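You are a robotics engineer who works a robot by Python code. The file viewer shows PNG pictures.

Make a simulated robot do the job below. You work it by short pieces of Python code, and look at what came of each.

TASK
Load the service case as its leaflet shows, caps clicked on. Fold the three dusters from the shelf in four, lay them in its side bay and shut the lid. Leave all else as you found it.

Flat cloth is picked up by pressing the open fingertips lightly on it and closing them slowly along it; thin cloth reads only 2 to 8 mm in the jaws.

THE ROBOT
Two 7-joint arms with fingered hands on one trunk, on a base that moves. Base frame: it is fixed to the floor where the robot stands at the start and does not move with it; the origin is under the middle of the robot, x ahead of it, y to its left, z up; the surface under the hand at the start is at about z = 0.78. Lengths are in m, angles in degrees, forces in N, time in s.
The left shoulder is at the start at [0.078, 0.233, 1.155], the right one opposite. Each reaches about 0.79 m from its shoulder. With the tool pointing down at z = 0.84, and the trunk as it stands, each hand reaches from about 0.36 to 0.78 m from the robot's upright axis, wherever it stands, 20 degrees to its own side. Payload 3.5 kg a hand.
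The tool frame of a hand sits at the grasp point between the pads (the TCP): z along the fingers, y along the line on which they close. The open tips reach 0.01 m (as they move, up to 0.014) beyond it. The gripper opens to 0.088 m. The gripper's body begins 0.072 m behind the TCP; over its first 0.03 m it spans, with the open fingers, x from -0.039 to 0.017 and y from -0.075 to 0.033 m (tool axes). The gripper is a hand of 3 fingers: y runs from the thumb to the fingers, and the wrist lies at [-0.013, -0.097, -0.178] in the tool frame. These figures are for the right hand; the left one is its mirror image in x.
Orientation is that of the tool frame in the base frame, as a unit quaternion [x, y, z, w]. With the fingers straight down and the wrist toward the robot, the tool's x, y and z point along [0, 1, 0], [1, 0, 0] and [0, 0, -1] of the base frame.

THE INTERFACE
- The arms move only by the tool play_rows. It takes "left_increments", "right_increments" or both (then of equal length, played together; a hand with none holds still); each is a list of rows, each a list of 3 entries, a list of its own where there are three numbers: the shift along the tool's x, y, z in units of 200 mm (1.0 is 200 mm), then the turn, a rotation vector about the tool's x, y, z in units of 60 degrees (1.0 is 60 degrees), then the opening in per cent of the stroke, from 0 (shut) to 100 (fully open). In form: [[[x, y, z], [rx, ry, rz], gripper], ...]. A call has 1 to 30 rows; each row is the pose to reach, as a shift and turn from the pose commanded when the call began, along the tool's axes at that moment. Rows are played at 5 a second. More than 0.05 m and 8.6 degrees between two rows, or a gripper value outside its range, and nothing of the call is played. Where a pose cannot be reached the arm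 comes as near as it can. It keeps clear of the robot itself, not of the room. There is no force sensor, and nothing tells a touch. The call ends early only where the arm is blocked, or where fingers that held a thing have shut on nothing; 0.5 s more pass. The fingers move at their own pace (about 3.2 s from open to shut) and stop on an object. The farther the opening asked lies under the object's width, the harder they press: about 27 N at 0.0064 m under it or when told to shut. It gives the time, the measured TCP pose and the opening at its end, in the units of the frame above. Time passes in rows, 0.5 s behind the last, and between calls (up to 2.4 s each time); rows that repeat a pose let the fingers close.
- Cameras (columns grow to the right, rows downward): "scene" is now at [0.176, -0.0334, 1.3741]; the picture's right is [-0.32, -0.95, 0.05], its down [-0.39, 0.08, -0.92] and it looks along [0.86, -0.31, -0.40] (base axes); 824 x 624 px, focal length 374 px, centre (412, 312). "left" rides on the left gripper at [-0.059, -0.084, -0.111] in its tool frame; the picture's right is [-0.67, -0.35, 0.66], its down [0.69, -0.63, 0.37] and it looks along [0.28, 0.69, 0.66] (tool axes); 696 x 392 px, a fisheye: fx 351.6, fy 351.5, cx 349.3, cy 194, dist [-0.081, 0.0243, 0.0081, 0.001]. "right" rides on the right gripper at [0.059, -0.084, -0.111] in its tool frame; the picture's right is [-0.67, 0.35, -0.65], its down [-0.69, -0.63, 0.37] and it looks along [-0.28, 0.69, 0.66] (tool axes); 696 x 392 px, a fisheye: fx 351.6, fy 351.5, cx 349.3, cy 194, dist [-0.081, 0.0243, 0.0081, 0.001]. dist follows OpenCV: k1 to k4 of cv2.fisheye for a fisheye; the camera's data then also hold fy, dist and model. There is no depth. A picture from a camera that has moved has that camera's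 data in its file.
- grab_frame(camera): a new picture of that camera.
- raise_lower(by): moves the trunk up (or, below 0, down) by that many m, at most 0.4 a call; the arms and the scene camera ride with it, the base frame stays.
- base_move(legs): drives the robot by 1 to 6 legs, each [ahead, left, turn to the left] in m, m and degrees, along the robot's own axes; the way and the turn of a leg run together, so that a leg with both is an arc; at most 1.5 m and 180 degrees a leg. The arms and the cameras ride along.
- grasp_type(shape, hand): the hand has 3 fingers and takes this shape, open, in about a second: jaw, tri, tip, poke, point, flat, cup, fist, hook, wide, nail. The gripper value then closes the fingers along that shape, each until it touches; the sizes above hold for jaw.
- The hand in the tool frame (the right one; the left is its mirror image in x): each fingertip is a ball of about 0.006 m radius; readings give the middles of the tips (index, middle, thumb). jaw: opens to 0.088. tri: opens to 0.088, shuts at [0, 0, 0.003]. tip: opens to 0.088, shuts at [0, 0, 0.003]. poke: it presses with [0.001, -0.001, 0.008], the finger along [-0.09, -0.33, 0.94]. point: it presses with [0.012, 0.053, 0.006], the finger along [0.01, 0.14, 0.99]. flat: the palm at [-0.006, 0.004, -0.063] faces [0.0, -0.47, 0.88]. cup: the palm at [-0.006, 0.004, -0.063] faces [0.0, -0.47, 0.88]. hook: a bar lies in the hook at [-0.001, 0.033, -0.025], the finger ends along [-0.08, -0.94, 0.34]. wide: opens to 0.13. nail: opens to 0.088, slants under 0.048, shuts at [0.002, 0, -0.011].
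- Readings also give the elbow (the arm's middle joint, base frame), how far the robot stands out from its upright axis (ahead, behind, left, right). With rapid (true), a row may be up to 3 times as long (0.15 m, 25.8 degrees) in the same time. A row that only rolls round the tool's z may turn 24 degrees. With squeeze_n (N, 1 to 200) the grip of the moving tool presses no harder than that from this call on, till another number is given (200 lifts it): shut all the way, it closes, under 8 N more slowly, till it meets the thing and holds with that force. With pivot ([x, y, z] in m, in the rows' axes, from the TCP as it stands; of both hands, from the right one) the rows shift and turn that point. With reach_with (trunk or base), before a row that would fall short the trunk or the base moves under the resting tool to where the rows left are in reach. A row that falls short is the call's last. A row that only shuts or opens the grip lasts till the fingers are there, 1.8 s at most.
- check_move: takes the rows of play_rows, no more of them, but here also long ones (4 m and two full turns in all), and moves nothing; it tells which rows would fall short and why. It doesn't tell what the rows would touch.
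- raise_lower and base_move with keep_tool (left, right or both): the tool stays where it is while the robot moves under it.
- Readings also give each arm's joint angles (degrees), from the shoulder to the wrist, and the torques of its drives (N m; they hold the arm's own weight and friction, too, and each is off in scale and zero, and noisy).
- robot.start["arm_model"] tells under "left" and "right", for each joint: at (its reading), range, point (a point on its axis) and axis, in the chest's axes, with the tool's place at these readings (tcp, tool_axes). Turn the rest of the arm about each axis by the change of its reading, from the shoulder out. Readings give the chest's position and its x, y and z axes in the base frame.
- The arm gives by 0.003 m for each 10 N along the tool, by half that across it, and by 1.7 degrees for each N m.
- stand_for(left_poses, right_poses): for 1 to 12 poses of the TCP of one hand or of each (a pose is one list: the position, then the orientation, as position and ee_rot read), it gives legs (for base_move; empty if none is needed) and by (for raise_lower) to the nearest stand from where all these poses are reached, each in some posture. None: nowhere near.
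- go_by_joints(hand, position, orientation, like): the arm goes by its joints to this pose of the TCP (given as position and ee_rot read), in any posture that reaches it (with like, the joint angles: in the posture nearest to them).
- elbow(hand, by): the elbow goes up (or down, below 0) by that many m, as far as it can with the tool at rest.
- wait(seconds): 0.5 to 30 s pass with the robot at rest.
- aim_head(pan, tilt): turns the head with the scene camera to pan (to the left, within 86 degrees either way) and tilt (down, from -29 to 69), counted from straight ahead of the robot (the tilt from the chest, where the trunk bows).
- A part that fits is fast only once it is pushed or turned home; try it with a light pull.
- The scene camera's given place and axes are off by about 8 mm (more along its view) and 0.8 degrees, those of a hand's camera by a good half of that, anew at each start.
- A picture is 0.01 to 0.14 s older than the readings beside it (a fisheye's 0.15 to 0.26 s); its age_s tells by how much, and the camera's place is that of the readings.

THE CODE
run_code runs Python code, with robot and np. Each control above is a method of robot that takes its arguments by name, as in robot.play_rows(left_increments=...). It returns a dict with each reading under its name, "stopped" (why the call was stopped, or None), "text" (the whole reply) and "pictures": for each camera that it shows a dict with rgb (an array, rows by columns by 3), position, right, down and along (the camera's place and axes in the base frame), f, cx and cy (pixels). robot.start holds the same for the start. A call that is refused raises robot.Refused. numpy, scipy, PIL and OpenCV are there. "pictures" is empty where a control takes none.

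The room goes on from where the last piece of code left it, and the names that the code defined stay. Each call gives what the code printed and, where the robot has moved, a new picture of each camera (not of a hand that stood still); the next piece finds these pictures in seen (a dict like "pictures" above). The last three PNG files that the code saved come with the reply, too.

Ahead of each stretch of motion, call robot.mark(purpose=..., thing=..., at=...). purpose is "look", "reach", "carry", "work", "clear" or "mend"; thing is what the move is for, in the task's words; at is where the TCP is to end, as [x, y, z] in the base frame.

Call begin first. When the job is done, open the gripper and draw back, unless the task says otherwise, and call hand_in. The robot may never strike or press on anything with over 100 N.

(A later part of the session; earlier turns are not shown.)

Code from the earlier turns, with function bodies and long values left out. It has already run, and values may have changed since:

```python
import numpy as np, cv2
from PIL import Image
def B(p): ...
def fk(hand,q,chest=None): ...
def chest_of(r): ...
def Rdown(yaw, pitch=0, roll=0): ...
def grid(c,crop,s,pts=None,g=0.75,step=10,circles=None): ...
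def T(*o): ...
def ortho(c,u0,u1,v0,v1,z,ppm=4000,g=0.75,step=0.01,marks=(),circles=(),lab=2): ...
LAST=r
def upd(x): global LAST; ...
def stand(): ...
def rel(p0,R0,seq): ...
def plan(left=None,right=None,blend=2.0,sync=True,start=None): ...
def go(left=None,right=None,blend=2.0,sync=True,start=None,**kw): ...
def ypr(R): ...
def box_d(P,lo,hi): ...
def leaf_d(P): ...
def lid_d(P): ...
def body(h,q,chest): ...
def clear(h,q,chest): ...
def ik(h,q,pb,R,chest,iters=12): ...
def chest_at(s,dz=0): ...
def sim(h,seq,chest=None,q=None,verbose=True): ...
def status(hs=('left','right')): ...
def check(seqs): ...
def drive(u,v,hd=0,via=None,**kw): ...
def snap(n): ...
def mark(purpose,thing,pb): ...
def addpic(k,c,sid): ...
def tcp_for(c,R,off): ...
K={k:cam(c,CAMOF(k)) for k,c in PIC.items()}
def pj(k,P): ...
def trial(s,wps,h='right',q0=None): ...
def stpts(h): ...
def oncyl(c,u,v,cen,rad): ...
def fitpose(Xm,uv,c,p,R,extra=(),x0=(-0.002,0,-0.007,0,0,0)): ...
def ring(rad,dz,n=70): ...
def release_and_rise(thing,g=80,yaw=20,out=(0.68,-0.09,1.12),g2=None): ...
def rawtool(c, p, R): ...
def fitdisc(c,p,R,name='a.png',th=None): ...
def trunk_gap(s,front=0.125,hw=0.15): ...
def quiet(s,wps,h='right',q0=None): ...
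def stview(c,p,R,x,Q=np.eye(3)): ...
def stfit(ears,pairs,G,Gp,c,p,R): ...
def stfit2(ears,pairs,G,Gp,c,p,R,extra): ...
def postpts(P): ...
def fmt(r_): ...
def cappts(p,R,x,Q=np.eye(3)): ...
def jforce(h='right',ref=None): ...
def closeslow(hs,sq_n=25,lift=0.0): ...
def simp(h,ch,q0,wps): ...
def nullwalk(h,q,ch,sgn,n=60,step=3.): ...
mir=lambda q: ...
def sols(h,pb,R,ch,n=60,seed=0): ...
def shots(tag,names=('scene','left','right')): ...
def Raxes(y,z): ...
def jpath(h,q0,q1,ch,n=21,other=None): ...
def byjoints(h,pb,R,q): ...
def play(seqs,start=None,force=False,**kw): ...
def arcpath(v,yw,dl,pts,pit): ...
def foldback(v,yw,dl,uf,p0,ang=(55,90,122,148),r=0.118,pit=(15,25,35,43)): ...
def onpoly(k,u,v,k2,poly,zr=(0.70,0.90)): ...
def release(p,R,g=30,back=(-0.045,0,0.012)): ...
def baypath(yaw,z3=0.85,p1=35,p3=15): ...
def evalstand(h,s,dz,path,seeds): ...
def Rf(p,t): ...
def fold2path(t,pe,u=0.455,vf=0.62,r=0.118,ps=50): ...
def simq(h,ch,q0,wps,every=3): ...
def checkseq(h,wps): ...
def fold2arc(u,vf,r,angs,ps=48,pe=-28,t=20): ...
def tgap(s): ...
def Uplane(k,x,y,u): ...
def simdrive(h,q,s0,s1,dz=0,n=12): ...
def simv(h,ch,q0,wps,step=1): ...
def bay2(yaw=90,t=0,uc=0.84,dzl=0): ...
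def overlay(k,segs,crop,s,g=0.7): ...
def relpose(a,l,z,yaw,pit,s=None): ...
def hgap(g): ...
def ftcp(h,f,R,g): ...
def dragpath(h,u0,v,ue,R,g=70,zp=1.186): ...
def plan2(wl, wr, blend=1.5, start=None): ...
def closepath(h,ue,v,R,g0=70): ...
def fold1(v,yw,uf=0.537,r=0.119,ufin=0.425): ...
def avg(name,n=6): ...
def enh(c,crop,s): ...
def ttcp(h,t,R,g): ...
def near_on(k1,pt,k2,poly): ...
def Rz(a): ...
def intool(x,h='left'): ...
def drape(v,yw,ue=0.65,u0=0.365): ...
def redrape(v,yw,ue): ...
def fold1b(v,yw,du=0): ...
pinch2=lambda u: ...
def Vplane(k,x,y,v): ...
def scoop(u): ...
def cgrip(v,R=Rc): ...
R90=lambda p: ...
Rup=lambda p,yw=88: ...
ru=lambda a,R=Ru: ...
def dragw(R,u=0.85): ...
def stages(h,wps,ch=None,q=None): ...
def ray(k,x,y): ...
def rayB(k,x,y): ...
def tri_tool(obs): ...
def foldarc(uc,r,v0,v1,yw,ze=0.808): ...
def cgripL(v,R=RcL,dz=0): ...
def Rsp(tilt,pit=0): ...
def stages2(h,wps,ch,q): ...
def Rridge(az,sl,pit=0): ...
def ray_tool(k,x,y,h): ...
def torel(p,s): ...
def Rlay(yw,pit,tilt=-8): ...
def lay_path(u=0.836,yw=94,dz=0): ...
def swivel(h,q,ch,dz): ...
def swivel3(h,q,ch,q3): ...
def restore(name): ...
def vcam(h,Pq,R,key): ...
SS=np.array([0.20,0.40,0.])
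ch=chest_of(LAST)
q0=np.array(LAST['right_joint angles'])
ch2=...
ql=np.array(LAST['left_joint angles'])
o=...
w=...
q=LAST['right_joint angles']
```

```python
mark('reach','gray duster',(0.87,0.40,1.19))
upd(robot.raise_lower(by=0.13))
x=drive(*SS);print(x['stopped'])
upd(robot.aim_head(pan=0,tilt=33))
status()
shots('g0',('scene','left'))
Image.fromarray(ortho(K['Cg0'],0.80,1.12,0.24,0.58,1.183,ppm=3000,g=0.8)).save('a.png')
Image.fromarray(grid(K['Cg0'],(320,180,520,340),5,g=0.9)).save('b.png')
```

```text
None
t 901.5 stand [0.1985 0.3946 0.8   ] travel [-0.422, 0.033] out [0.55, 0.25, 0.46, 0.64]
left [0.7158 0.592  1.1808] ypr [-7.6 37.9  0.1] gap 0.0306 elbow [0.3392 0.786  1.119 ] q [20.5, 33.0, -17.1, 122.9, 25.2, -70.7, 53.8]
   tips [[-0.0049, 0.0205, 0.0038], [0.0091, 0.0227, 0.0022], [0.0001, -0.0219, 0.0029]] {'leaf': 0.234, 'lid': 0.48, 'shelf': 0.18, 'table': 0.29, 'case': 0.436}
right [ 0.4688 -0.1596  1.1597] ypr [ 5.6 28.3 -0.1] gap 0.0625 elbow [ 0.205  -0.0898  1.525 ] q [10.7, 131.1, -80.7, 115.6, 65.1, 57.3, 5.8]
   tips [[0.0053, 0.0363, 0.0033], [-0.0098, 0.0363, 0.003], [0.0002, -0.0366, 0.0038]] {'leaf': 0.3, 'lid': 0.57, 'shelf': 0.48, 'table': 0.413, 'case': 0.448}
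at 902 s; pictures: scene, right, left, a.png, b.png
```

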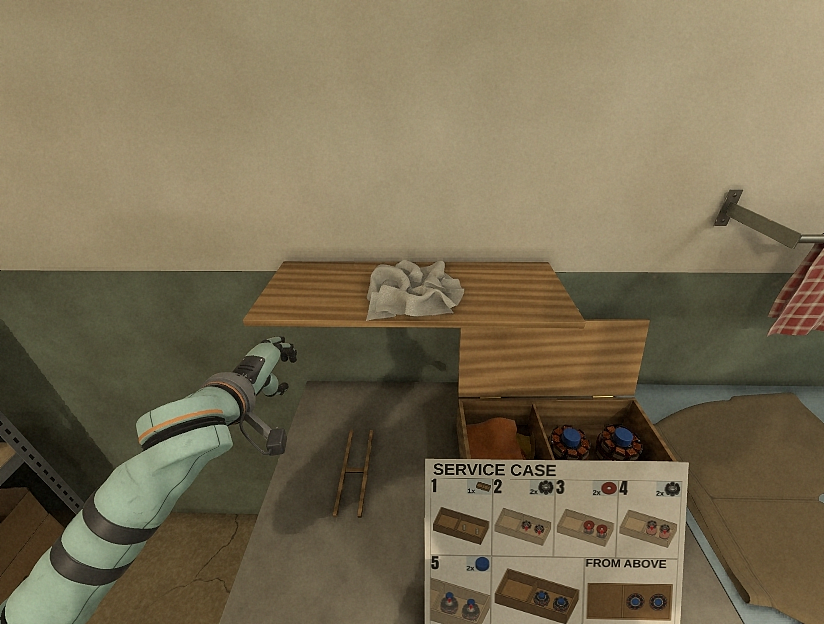

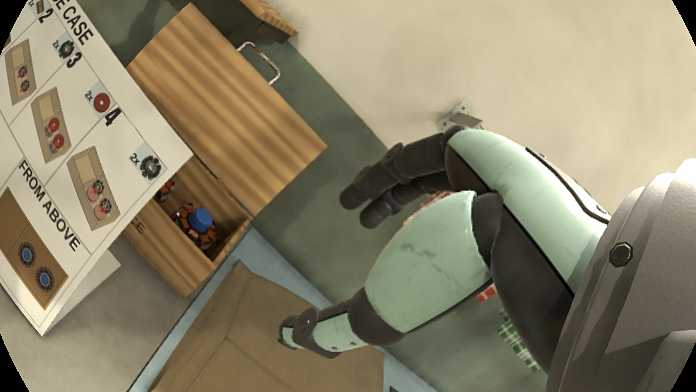

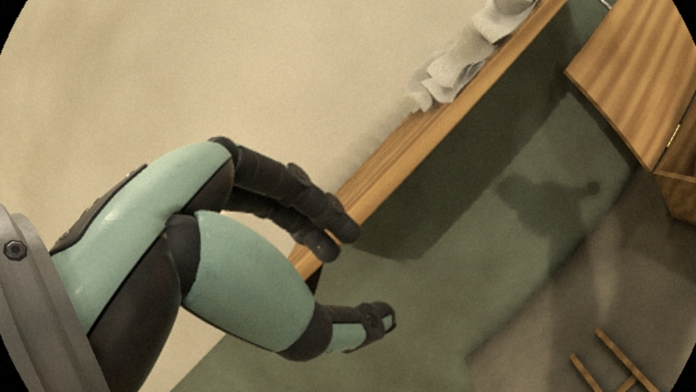

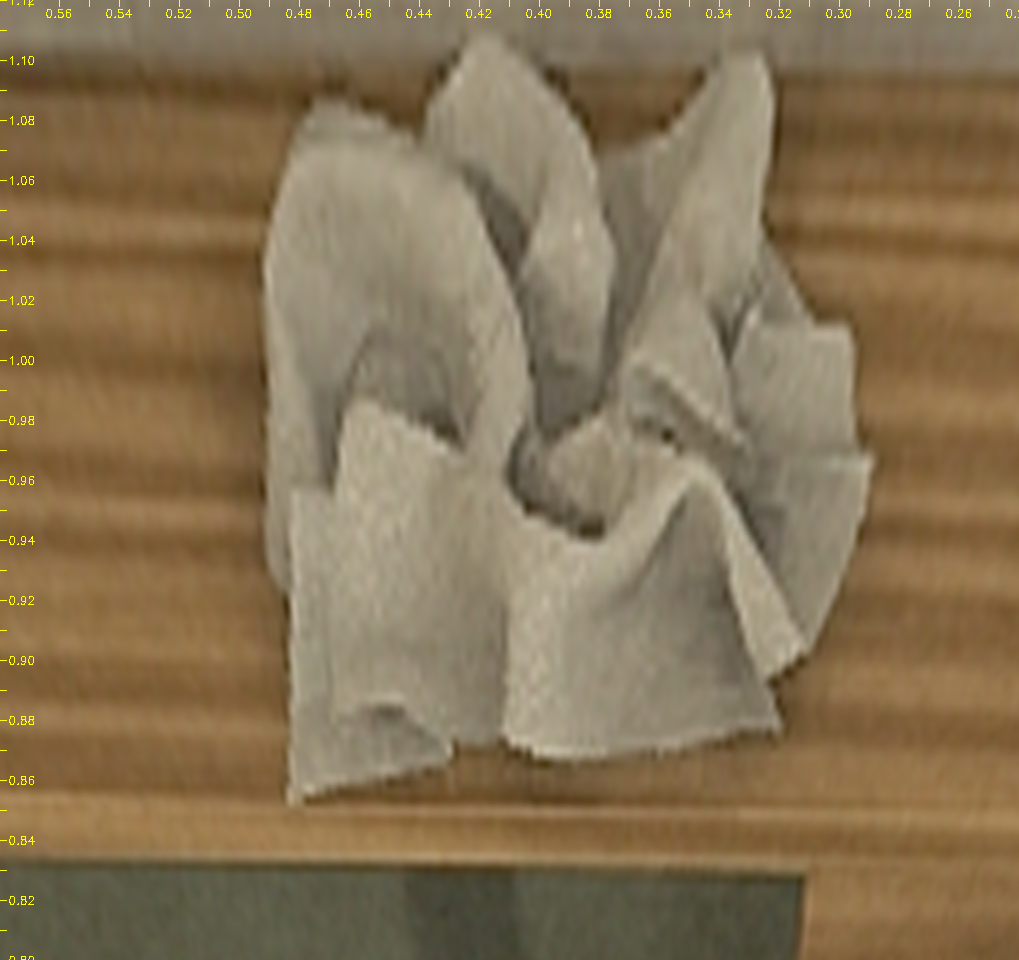

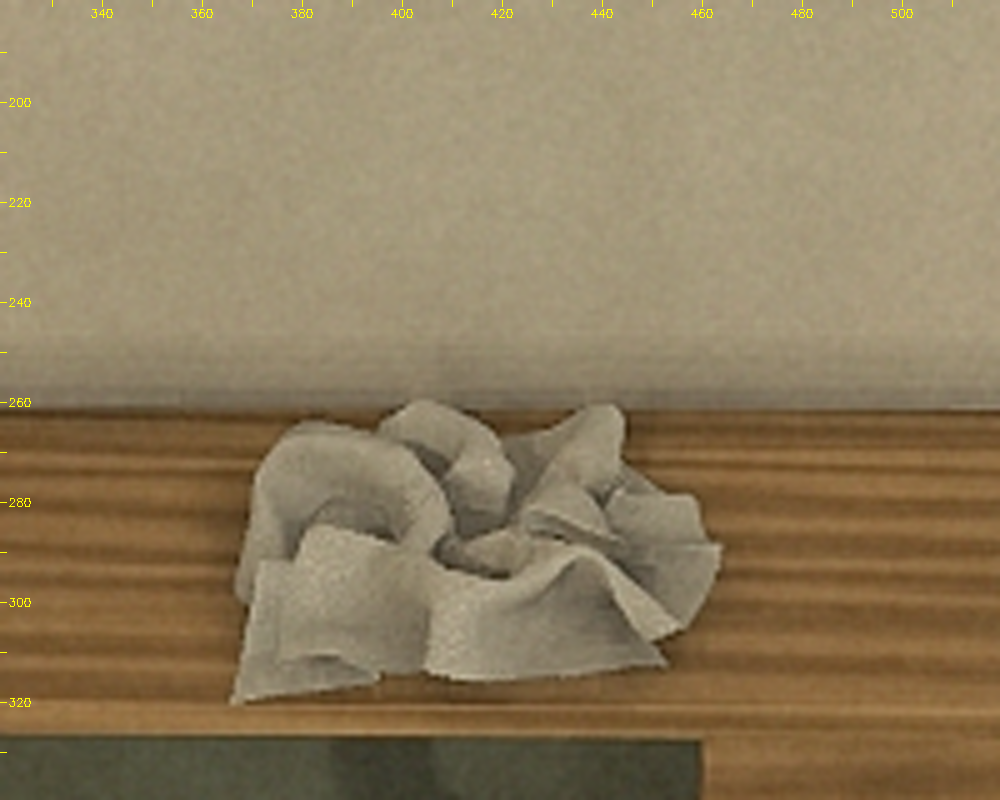

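```python
RL=Rdown(-15,48);RR=Rdown(15,48)
ch=chest_of(LAST)
pR=np.array([0.70,0.25,1.27])
q1,e=ik('right',np.array([30,40,-25,122,22,-70,65.]),pR,RR,ch,40);print(np.round(q1),e)
q0=np.array(LAST['right_joint angles'])
for t in np.linspace(0,1,9):
    q=q0+(q1-q0)*t;print(np.round(B(fk('right',q,ch)[0]),3),{k:round(float(v),3) for k,v in clear('right',q,ch).items()})
q,s=simp('right',ch,q1,dragpath('right',0.898,0.337,0.849,RR));print(s)
q,s=simp('left',ch,LAST['left_joint angles'],[((0.74,0.52,1.24),RL,70,0.02)]+dragpath('left',0.875,0.468,0.851,RL));print(s)
```

```text
[ 30.  42. -23. 131.  25. -71.  65.] 3.647742977856131e-05
[ 0.466 -0.159  1.161] {'leaf': 0.3, 'lid': 0.57, 'shelf': 0.48, 'table': 0.413, 'case': 0.448}
[ 0.494 -0.074  1.1  ] {'leaf': 0.215, 'lid': 0.513, 'shelf': 0.41, 'table': 0.357, 'case': 0.378}
[0.52  0.008 1.066] {'leaf': 0.157, 'lid': 0.469, 'shelf': 0.35, 'table': 0.324, 'case': 0.328}
[0.547 0.082 1.055] {'leaf': 0.124, 'lid': 0.436, 'shelf': 0.303, 'table': 0.312, 'case': 0.297}
[0.578 0.146 1.064] {'leaf': 0.104, 'lid': 0.41, 'shelf': 0.268, 'table': 0.321, 'case': 0.284}
[0.615 0.198 1.094] {'leaf': 0.106, 'lid': 0.393, 'shelf': 0.238, 'table': 0.348, 'case': 0.291}
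[0.651 0.236 1.143] {'leaf': 0.134, 'lid': 0.385, 'shelf': 0.215, 'table': 0.383, 'case': 0.319}
[0.681 0.254 1.205] {'leaf': 0.18, 'lid': 0.387, 'shelf': 0.21, 'table': 0.358, 'case': 0.362}
[0.7  0.25 1.27] {'leaf': 0.229, 'lid': 0.403, 'shelf': 0.225, 'table': 0.327, 'case': 0.395}
err 0.0002 ext 0.496 dq 7 margin J4 15 leaf 0.100 lid 0.205 shelf 0.024 table 0.308 case 0.270 q [ 39  23 -35  89  -4 -43  66] elb [0.43 0.08 1.15]
err 0.0002 ext 0.477 dq 6 margin J4 21 leaf 0.124 lid 0.309 shelf 0.046 table 0.286 case 0.314 q [ 37  18 -27  88   0 -39  51] elb [0.41 0.69 1.13]
at 902 s; pictures: none, as the robot has not moved
```

```python
pR=np.array([0.64,0.20,1.29])
q1,e=ik('right',np.array([30,42,-23,131,25,-71,65.]),pR,RR,ch,40);print(np.round(q1),e,jpath('right',q0,q1,ch)[1])
mark('reach','gray duster',(0.88,0.337,1.165))
try:
    x=byjoints('right',pR,RR,q1);print(x['stopped'])
except robot.Refused as e: print('refused',e)
status(('right',))
```

```text
[ 20.  53. -11. 144.  35. -72.  68.] 2.599369492110788e-06 {'leaf': 0.138, 'lid': 0.433, 'shelf': 0.262, 'table': 0.331, 'case': 0.317}
None
t 905.0 stand [0.1985 0.3946 0.8   ] travel [-0.422, 0.033] out [0.55, 0.25, 0.46, 0.53]
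right [0.6402 0.2004 1.2903] ypr [15.1 47.7 -0.1] gap 0.0627 elbow [ 0.3356 -0.0578  1.516 ] q [-49.1, 136.3, 39.0, 139.7, 5.7, -67.5, 152.0]
   tips [[0.0053, 0.0363, 0.0033], [-0.0098, 0.0363, 0.003], [0.0002, -0.0366, 0.0038]] {'leaf': 0.268, 'lid': 0.468, 'shelf': 0.291, 'table': 0.498, 'case': 0.452}
at 905 s; pictures: scene, right
```

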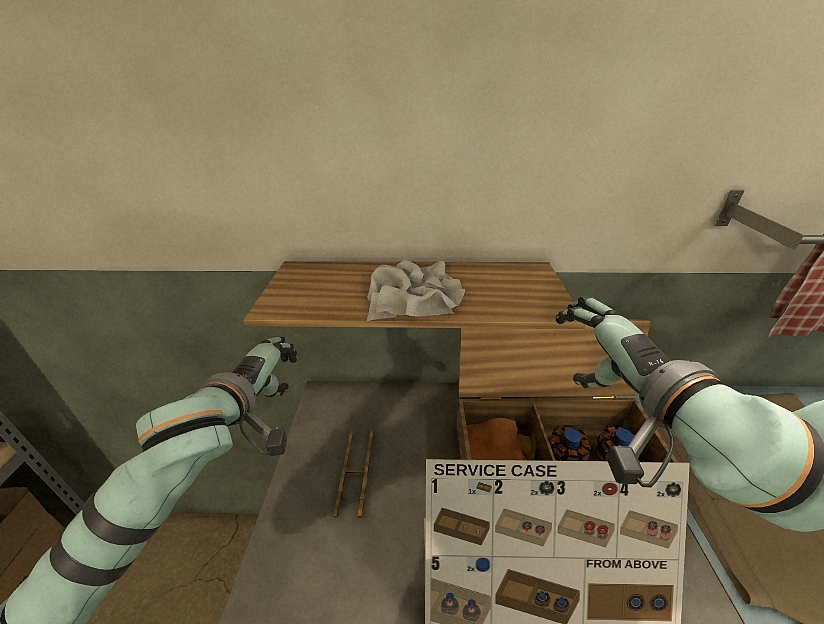

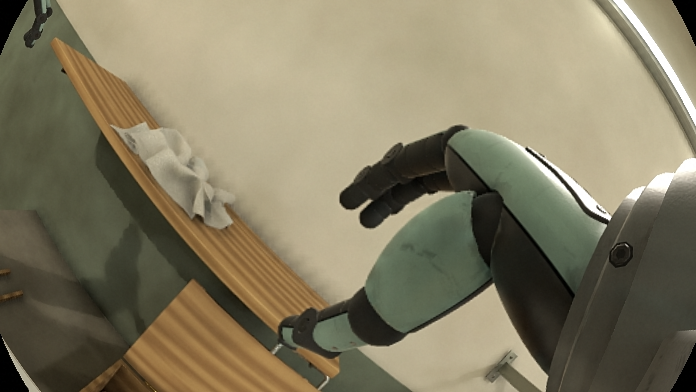

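```python
q0=np.array(LAST['right_joint angles'])
q=stages('right',[((0.76,0.32,1.25),RR,70,0.02)]+dragpath('right',0.898,0.337,0.849,RR)[1::2]+[((0.80,0.30,1.30),Rdown(12,40),0,0.02),((0.70,0.28,1.38),Rdown(8,30),0,0.02)])
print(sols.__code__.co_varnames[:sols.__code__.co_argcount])
pR=np.array([0.755,0.32,1.255])
for qq in ([35,35,-28,112,15,-60,65.],[50,50,-50,115,15,-65,90.]):
    q1,e=ik('right',np.array(qq),pR,RR,ch,40);P_,mn=jpath('right',q0,q1,ch,n=9);print(np.round(q1),e,mn);print(np.round(P_,2).tolist())
```

```text
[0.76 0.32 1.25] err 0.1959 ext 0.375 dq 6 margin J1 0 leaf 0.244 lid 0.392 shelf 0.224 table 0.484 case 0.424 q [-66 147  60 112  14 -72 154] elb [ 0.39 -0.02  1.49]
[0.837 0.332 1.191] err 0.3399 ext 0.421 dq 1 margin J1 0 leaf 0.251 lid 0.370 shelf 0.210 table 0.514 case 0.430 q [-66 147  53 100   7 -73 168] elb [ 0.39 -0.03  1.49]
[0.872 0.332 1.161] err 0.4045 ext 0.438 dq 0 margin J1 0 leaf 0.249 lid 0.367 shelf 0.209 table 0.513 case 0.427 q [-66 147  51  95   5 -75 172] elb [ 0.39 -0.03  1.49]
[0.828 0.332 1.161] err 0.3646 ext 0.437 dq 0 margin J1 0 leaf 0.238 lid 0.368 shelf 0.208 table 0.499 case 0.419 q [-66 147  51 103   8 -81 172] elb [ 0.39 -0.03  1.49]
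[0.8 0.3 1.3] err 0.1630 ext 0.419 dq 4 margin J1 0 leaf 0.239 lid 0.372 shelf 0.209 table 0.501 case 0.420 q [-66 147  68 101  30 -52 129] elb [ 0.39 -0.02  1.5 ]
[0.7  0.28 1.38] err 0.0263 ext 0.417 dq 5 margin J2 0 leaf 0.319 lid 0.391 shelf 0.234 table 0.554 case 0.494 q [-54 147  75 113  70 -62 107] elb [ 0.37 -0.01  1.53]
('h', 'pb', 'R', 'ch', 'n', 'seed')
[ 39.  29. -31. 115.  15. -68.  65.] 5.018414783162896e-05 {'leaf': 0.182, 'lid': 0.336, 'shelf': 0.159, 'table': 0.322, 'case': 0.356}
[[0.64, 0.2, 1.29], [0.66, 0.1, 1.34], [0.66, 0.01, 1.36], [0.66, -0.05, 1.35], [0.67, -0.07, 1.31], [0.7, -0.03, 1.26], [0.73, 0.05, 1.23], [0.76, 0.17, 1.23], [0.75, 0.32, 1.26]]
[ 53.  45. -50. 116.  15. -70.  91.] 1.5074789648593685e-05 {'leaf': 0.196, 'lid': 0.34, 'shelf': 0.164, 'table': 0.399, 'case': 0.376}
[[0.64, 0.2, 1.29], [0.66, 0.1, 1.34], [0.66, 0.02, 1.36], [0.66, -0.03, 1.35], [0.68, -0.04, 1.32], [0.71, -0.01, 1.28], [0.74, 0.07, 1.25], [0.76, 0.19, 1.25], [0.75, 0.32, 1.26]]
at 905 s; pictures: none, as the robot has not moved
```

```python
q1=q0
for i in range(3):
    q1=swivel('right',q1,ch,-0.1);print(np.round(q1),np.round(B(fk('right',q1,ch)[2][3]),3))
if q1[1]<70 and abs(q1[2])<40:
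    x=upd(robot.elbow(hand='right',by=-0.28));print(x['stopped']);status(('right',))
```

```text
[-66. 130.  58. 139.   7. -65. 140.] [ 0.328 -0.084  1.48 ]
[-66. 130.  58. 139.   7. -65. 140.] [ 0.328 -0.084  1.48 ]
[-66. 130.  58. 139.   7. -65. 140.] [ 0.328 -0.084  1.48 ]
at 905 s; pictures: none, as the robot has not moved
```

```python
def dev(P_):
    a,b=P_[0],P_[-1];d=b-a;t=np.clip((P_-a)@d/max(d@d,1e-9),0,1);return np.linalg.norm(P_-(a+t[:,None]*d),axis=1).max(),min(a[2],b[2])-P_[:,2].min()
res=[]
for pR in [(0.74,0.26,1.27),(0.74,0.15,1.27),(0.73,0.08,1.28),(0.72,0.0,1.28),(0.75,0.1,1.25)]:
    for qq in ([35,35,-28,112,15,-60,65.],[10,50,-5,120,20,-60,60.],[-10,60,15,120,20,-60,65.],[-25,75,30,120,20,-60,80.]):
        q1,e=ik('right',np.array(qq),np.array(pR),RR,ch,40);P_,mn=jpath('right',q0,q1,ch,n=15)
        q2,s=simp('right',ch,q1,[((0.76,0.32,1.25),RR,70,0.02)]+dragpath('right',0.898,0.337,0.849,RR))
        print(pR,np.round(q1).astype(int),np.round(dev(P_),3),min(mn.values()),'|',s[:38],np.round(q2).astype(int))
```

```text
(0.74, 0.26, 1.27) [ 35  40 -26 122  23 -66  64] [0.244 0.015] 0.188 | err 0.0002 ext 0.496 dq 6 margin J4 23 [ 40  23 -36  89  -4 -43  67]
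(0.74, 0.26, 1.27) [ 34  37 -23 121  24 -67  59] [0.249 0.018] 0.187 | err 0.0002 ext 0.496 dq 6 margin J4 23 [ 38  21 -33  89  -4 -42  62]
(0.74, 0.26, 1.27) [ 36  41 -27 122  23 -66  66] [0.242 0.014] 0.188 | err 0.0002 ext 0.496 dq 6 margin J4 23 [ 40  24 -37  89  -5 -44  69]
(0.74, 0.26, 1.27) [ 43  52 -38 122  20 -65  81] [0.229 0.005] 0.19 | err 0.0002 ext 0.495 dq 6 margin J4 23 [ 46  31 -48  90  -6 -47  84]
(0.74, 0.15, 1.27) [ 26  59 -17 120  31 -47  60] [0.193 0.001] 0.192 | err 0.0002 ext 0.496 dq 6 margin J4 24 [ 40  23 -36  89  -4 -43  67]
(0.74, 0.15, 1.27) [ 24  54 -13 120  35 -49  53] [0.201 0.003] 0.192 | err 0.0002 ext 0.496 dq 6 margin J4 24 [ 38  20 -32  89  -3 -42  61]
(0.74, 0.15, 1.27) [ 26  58 -16 120  32 -47  58] [0.195 0.002] 0.192 | err 0.0002 ext 0.496 dq 6 margin J4 24 [ 39  23 -35  89  -4 -43  65]
(0.74, 0.15, 1.27) [ 31  69 -28 120  22 -43  76] [0.178 0.   ] 0.192 | err 0.0002 ext 0.495 dq 6 margin J4 23 [ 45  30 -45  90  -6 -46  81]
(0.73, 0.08, 1.28) [ 18  72 -11 117  37 -32  56] [0.114 0.   ] 0.207 | err 0.0002 ext 0.496 dq 6 margin J4 24 [ 40  23 -36  89  -4 -43  67]
(0.73, 0.08, 1.28) [ 17  67  -7 117  42 -35  48] [0.122 0.   ] 0.208 | err 0.0002 ext 0.496 dq 6 margin J4 24 [ 38  21 -32  89  -3 -42  61]
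(0.73, 0.08, 1.28) [ 18  70 -10 117  39 -33  53] [0.117 0.   ] 0.207 | err 0.0002 ext 0.496 dq 6 margin J4 24 [ 39  22 -34  89  -4 -43  65]
(0.73, 0.08, 1.28) [ 22  80 -21 117  23 -28  75] [0.102 0.   ] 0.207 | err 0.0002 ext 0.495 dq 6 margin J4 23 [ 45  30 -45  90  -6 -46  81]
(0.72, 0.0, 1.28) [  7  85  -7 109  40 -11  51] [0.048 0.   ] 0.234 | err 0.0002 ext 0.496 dq 6 margin J4 24 [ 40  23 -35  89  -4 -43  66]
(0.72, 0.0, 1.28) [  7  83  -5 109  48 -12  42] [0.05 0.  ] 0.233 | err 0.0002 ext 0.496 dq 6 margin J4 24 [ 38  20 -32  89  -3 -42  61]
(0.72, 0.0, 1.28) [  7  85  -7 109  43 -11  48] [0.048 0.   ] 0.233 | err 0.0002 ext 0.496 dq 6 margin J4 24 [ 39  22 -34  89  -4 -43  64]
(0.72, 0.0, 1.28) [  9  88 -11 109  20  -9  72] [0.048 0.   ] 0.233 | err 0.0002 ext 0.495 dq 6 margin J4 23 [ 44  29 -44  90  -6 -46  79]
(0.75, 0.1, 1.25) [ 22  65 -17 113  30 -32  57] [0.161 0.   ] 0.172 | err 0.0002 ext 0.496 dq 6 margin J4 26 [ 40  23 -35  89  -4 -43  67]
(0.75, 0.1, 1.25) [ 20  61 -13 113  35 -35  49] [0.168 0.   ] 0.172 | err 0.0002 ext 0.496 dq 6 margin J4 27 [ 38  20 -31  89  -3 -42  60]
(0.75, 0.1, 1.25) [ 21  64 -15 113  32 -33  54] [0.164 0.   ] 0.172 | err 0.0002 ext 0.496 dq 6 margin J4 26 [ 39  22 -34  89  -4 -43  64]
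(0.75, 0.1, 1.25) [ 26  73 -26 114  18 -30  74] [0.151 0.   ] 0.172 | err 0.0002 ext 0.495 dq 6 margin J4 26 [ 44  29 -44  90  -6 -46  80]
at 905 s; pictures: none, as the robot has not moved
```

```python
pR=np.array([0.735,0.11,1.275])
q1,e=ik('right',np.array([24,72,-22,118,24,-35,72.]),pR,RR,ch,40);print(np.round(q1),dev(jpath('right',q0,q1,ch)[0]))
mark('mend','gray duster',pR)
x=byjoints('right',pR,RR,q1);print(x['stopped']);status(('right',))
wl=[((0.745,0.53,1.245),Rdown(-12,45),62,0.022)]+dragpath('left',0.875,0.468,0.851,RL)[:1]
wr=[((0.755,0.27,1.255),RR,70,0.028)]+dragpath('right',0.898,0.337,0.849,RR)[:1]
stages('left',wl);stages('right',wr)
```

```text
[ 25.  74. -22. 119.  25. -35.  72.] (np.float64(0.1367230408518294), np.float64(0.0))
None
t 907.3 stand [0.1985 0.3946 0.8   ] travel [-0.422, 0.033] out [0.57, 0.25, 0.46, 0.6]
right [0.7347 0.1098 1.2747] ypr [14.9 48.   0.1] gap 0.0627 elbow [ 0.3176 -0.1247  1.294 ] q [25.6, 76.2, -23.1, 119.7, 22.4, -35.0, 76.2]
   tips [[0.0053, 0.0363, 0.0033], [-0.0098, 0.0363, 0.003], [0.0002, -0.0366, 0.0038]] {'leaf': 0.227, 'lid': 0.376, 'shelf': 0.203, 'table': 0.462, 'case': 0.411}
[0.745 0.53  1.245] err 0.0002 ext 0.350 dq 2 margin J4 21 leaf 0.231 lid 0.443 shelf 0.175 table 0.289 case 0.436 q [ 32  27 -20 118  22 -70  53] elb [0.39 0.75 1.13]
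[0.774 0.473 1.21 ] err 0.0002 ext 0.396 dq 5 margin J4 26 leaf 0.168 lid 0.378 shelf 0.132 table 0.286 case 0.371 q [ 33  21 -27 107   8 -56  53] elb [0.4  0.71 1.13]
[0.755 0.27  1.255] err 0.0002 ext 0.353 dq 5 margin J4 23 leaf 0.201 lid 0.348 shelf 0.171 table 0.374 case 0.383 q [ 42  47 -37 118  17 -63  77] elb [ 0.42 -0.02  1.21]
[0.797 0.332 1.21 ] err 0.0000 ext 0.414 dq 5 margin J4 27 leaf 0.151 lid 0.292 shelf 0.112 table 0.349 case 0.334 q [ 45  33 -43 102   5 -58  78] elb [0.45 0.04 1.19]
at 907 s; pictures: scene, right
```

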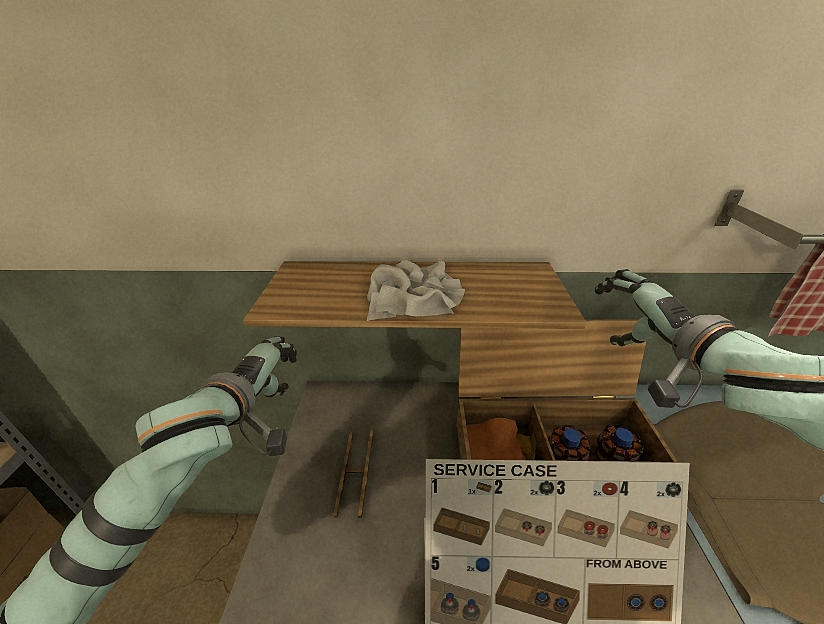

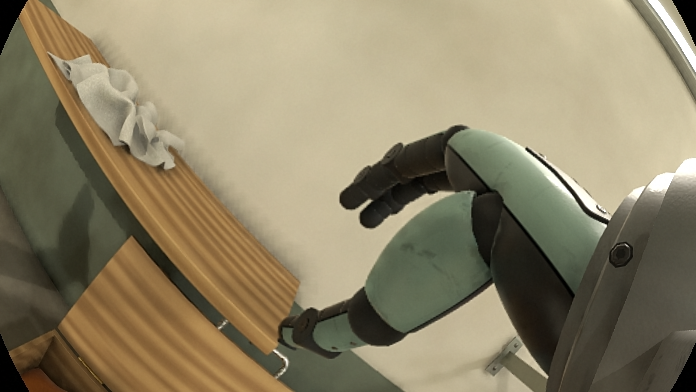

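```python
wl=[((0.735,0.54,1.235),Rdown(-12,44),62,0.022),((0.775,0.478,1.235),RL,70,0.02)]
wr=[((0.755,0.26,1.265),RR,70,0.028),((0.79,0.328,1.235),RR,70,0.02)]
mark('reach','gray duster',(0.828,0.332,1.161))
play(plan2(wl,wr))
shots('g1')
status()
Image.fromarray(grid(K['Lg1'],(300,0,620,260),3,g=0.9)).save('a.png')
Image.fromarray(grid(K['Rg1'],(80,0,400,260),3,g=0.9)).save('b.png')
```

```text
t 910.2 stand [0.1985 0.3946 0.8   ] travel [-0.422, 0.033] out [0.63, 0.25, 0.38, 0.44]
left [0.7755 0.4788 1.2348] ypr [-14.8  48.   -0.1] gap 0.0616 elbow [0.4111 0.7132 1.133 ] q [35.2, 20.9, -24.6, 109.6, 13.2, -60.8, 51.6]
   tips [[-0.0053, 0.0364, 0.0031], [0.0102, 0.0373, 0.0023], [-0.0004, -0.0378, 0.0033]] {'leaf': 0.196, 'lid': 0.393, 'shelf': 0.146, 'table': 0.293, 'case': 0.398}
right [0.7896 0.3282 1.235 ] ypr [15.2 48.   0.1] gap 0.0627 elbow [0.454  0.0313 1.201 ] q [46.8, 35.7, -41.8, 107.1, 10.8, -62.2, 77.5]
   tips [[0.0053, 0.0363, 0.0033], [-0.0098, 0.0363, 0.003], [0.0002, -0.0366, 0.0038]] {'leaf': 0.179, 'lid': 0.314, 'shelf': 0.135, 'table': 0.361, 'case': 0.363}
at 910 s; pictures: scene, right, left, a.png, b.png
```

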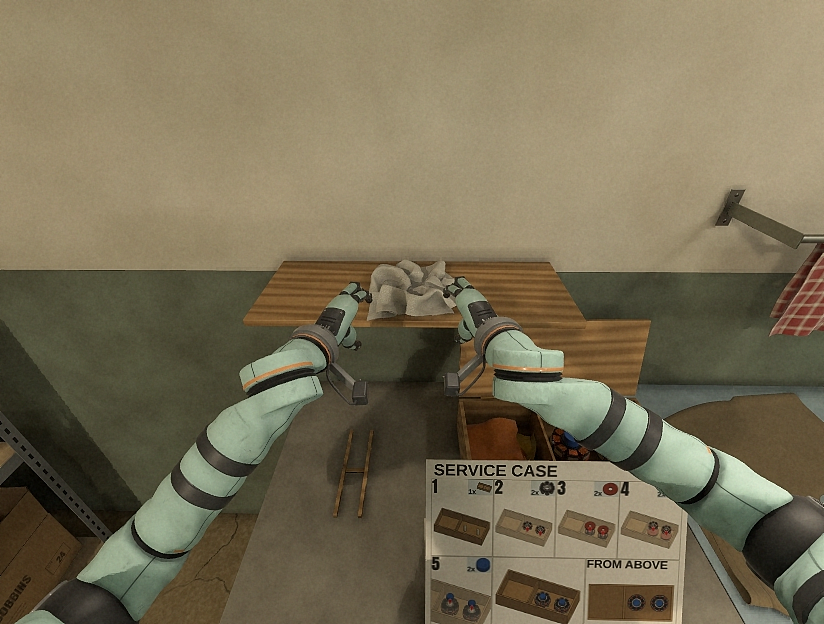

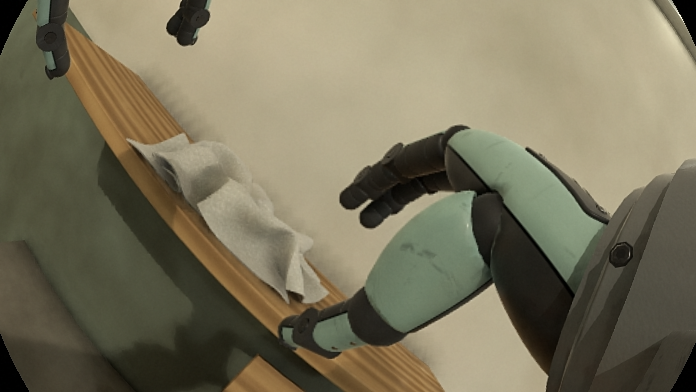

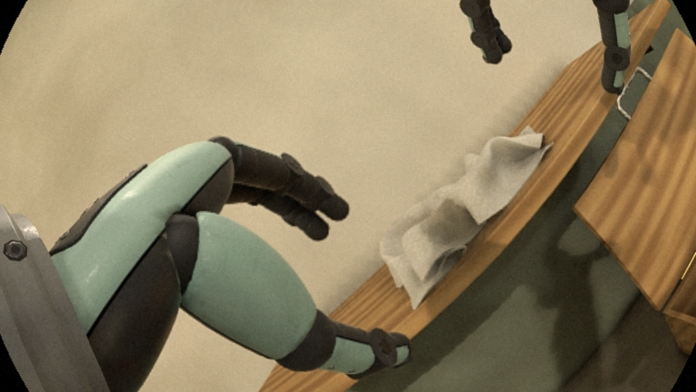

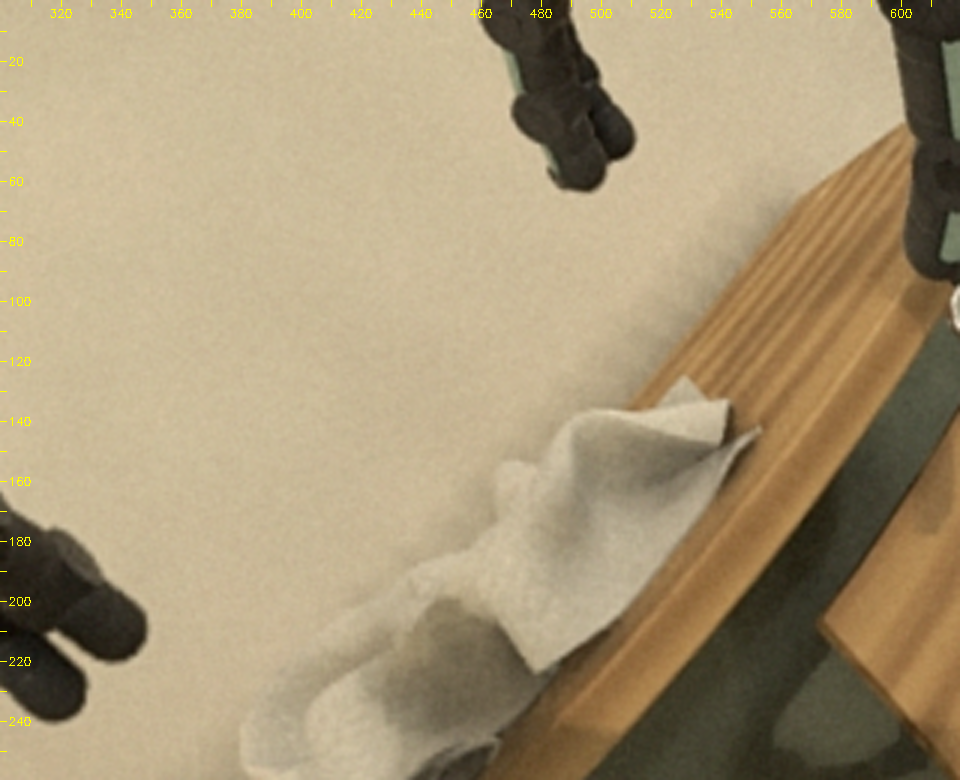

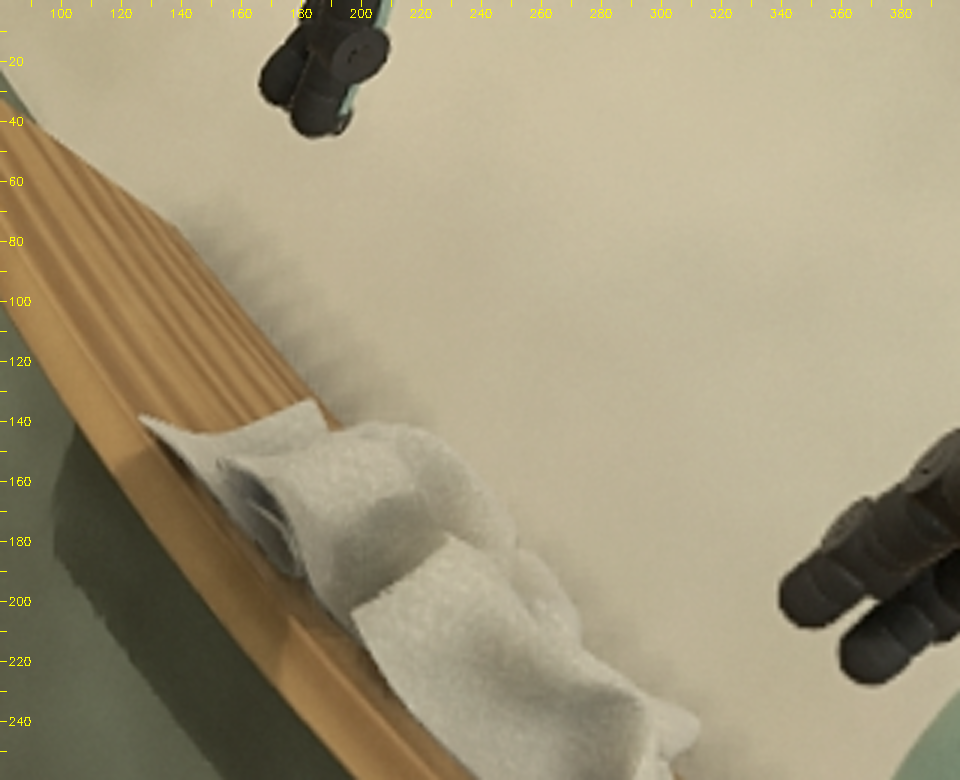

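```python
Image.fromarray(grid(K['Lg1'],(360,170,520,330),6,g=1.0)).save('a.png')
Image.fromarray(grid(K['Rg1'],(190,170,350,330),6,g=1.0)).save('b.png')
print('FL',T(('Cg0',366,320),('Rg1',126,138),('Lg1',413,309)))
print('FR',T(('Cg0',453,313),('Lg1',553,142),('Rg1',288,304)))
print('pleat left end',T(('Cg0',376,312),('Rg1',152,153)))
print('pleat right end',T(('Cg0',396,315),('Lg1',466,246)))
print('peak',T(('Cg0',405,314),('Lg1',479,223),('Rg1',197,203)))
print('side fold R',T(('Cg0',450,308),('Lg1',541,147)),T(('Cg0',456,305),('Lg1',543,133)))
```

```text
FL (array([0.855 , 0.4841, 1.1808]), array([0.001 , 0.0008, 0.0005]))
FR (array([0.8772, 0.3181, 1.181 ]), array([0.0014, 0.0005, 0.0013]))
pleat left end (array([0.8749, 0.4673, 1.1849]), array([0.0015, 0.0015]))
pleat right end (array([0.872 , 0.4283, 1.1812]), array([0., 0.]))
peak (array([0.8661, 0.411 , 1.1877]), array([0.0002, 0.0002, 0.0003]))
side fold R (array([0.8902, 0.3238, 1.184 ]), array([0.0007, 0.0007])) (array([0.8916, 0.3124, 1.1899]), array([0.0007, 0.0007]))
at 910 s; pictures: a.png, b.png
```

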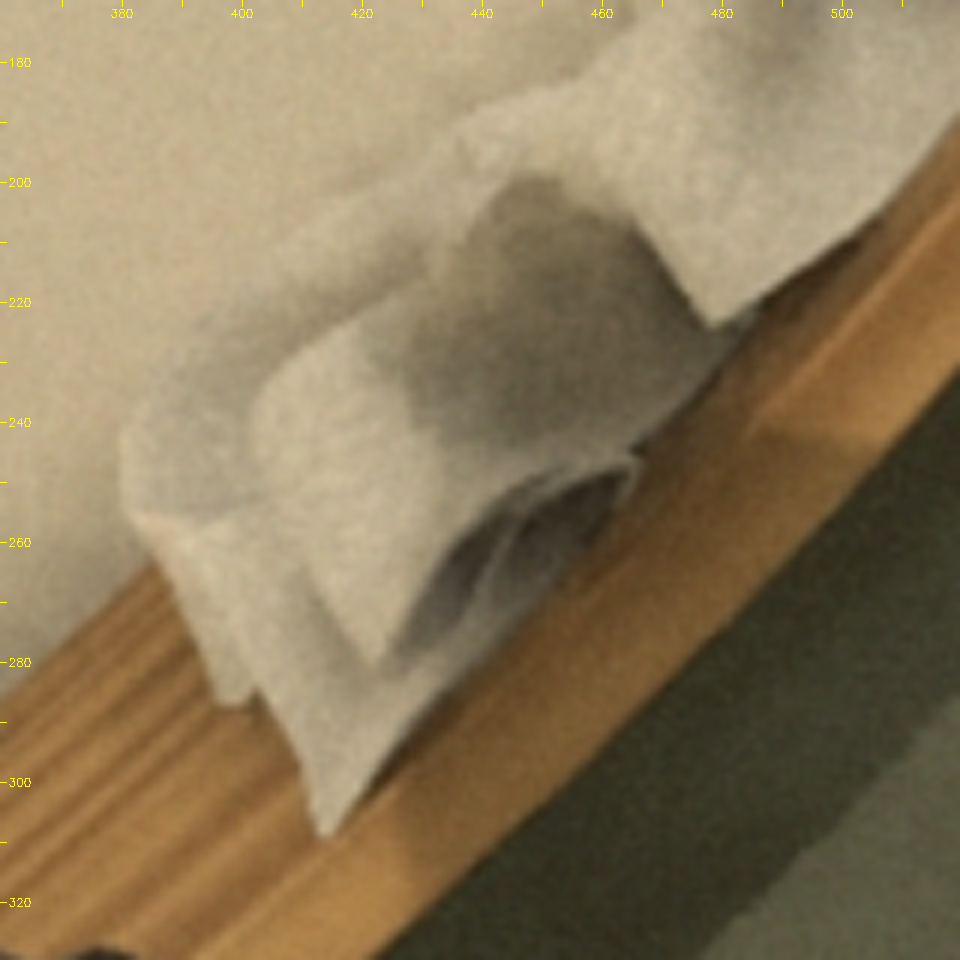

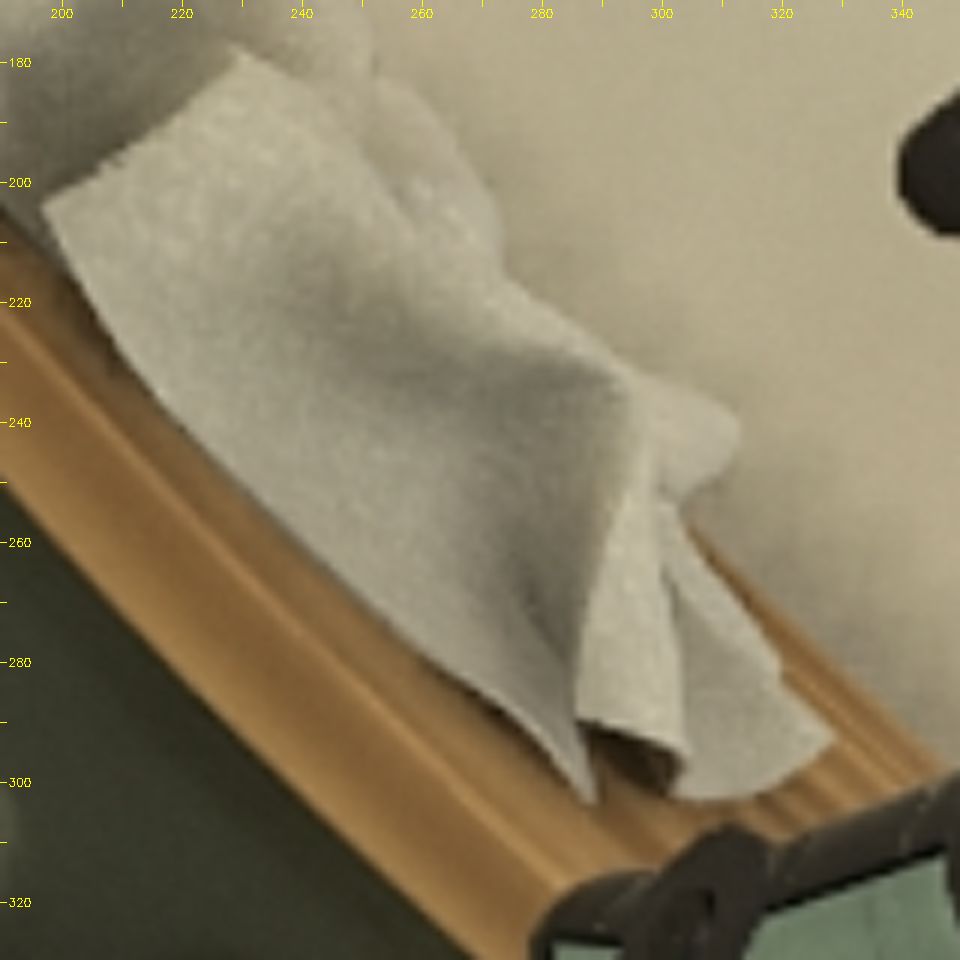

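```python
wl=dragpath('left',0.870,0.4735,0.850,RL)[1:];wr=dragpath('right',0.890,0.346,0.849,RR)[1:]
print(simp('left',chest_of(LAST),LAST['left_joint angles'],wl)[1]);print(simp('right',chest_of(LAST),LAST['right_joint angles'],wr)[1])
x=play(plan2(wl,wr,blend=0.8))
shots('g2')
status()
Image.fromarray(grid(K['Lg2'],(280,130,480,300),5,g=1.0)).save('a.png')
Image.fromarray(grid(K['Rg2'],(220,130,420,300),5,g=1.0)).save('b.png')
```

```text
err 0.0002 ext 0.470 dq 4 margin J4 35 leaf 0.127 lid 0.316 shelf 0.051 table 0.290 case 0.318 q [ 36  18 -27  90   1 -39  51] elb [0.41 0.7  1.13]
err 0.0002 ext 0.487 dq 4 margin J4 38 leaf 0.100 lid 0.213 shelf 0.032 table 0.336 case 0.272 q [ 45  29 -45  90  -6 -47  81] elb [0.45 0.06 1.18]
t 913.8 stand [0.1985 0.3946 0.8   ] travel [-0.422, 0.033] out [0.67, 0.25, 0.38, 0.41]
left [0.8282 0.4781 1.161 ] ypr [-15.2  48.1  -0.1] gap 0.062 elbow [0.4131 0.7013 1.131 ] q [35.8, 19.0, -27.5, 90.5, 0.9, -39.8, 51.6]
   tips [[-0.0056, 0.0377, 0.0028], [0.0085, 0.0369, 0.0029], [-0.0004, -0.0378, 0.0033]] {'leaf': 0.129, 'lid': 0.328, 'shelf': 0.068, 'table': 0.291, 'case': 0.322}
right [0.828  0.3406 1.161 ] ypr [14.8 48.  -0.1] gap 0.0651 elbow [0.4511 0.0631 1.176 ] q [44.8, 28.6, -45.0, 90.6, -5.7, -48.3, 80.8]
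   tips [[0.0043, 0.038, 0.0042], [-0.0095, 0.0362, 0.0034], [-0.0002, -0.0379, 0.0032]] {'leaf': 0.103, 'lid': 0.248, 'shelf': 0.068, 'table': 0.336, 'case': 0.283}
at 914 s; pictures: scene, right, left, a.png, b.png
```

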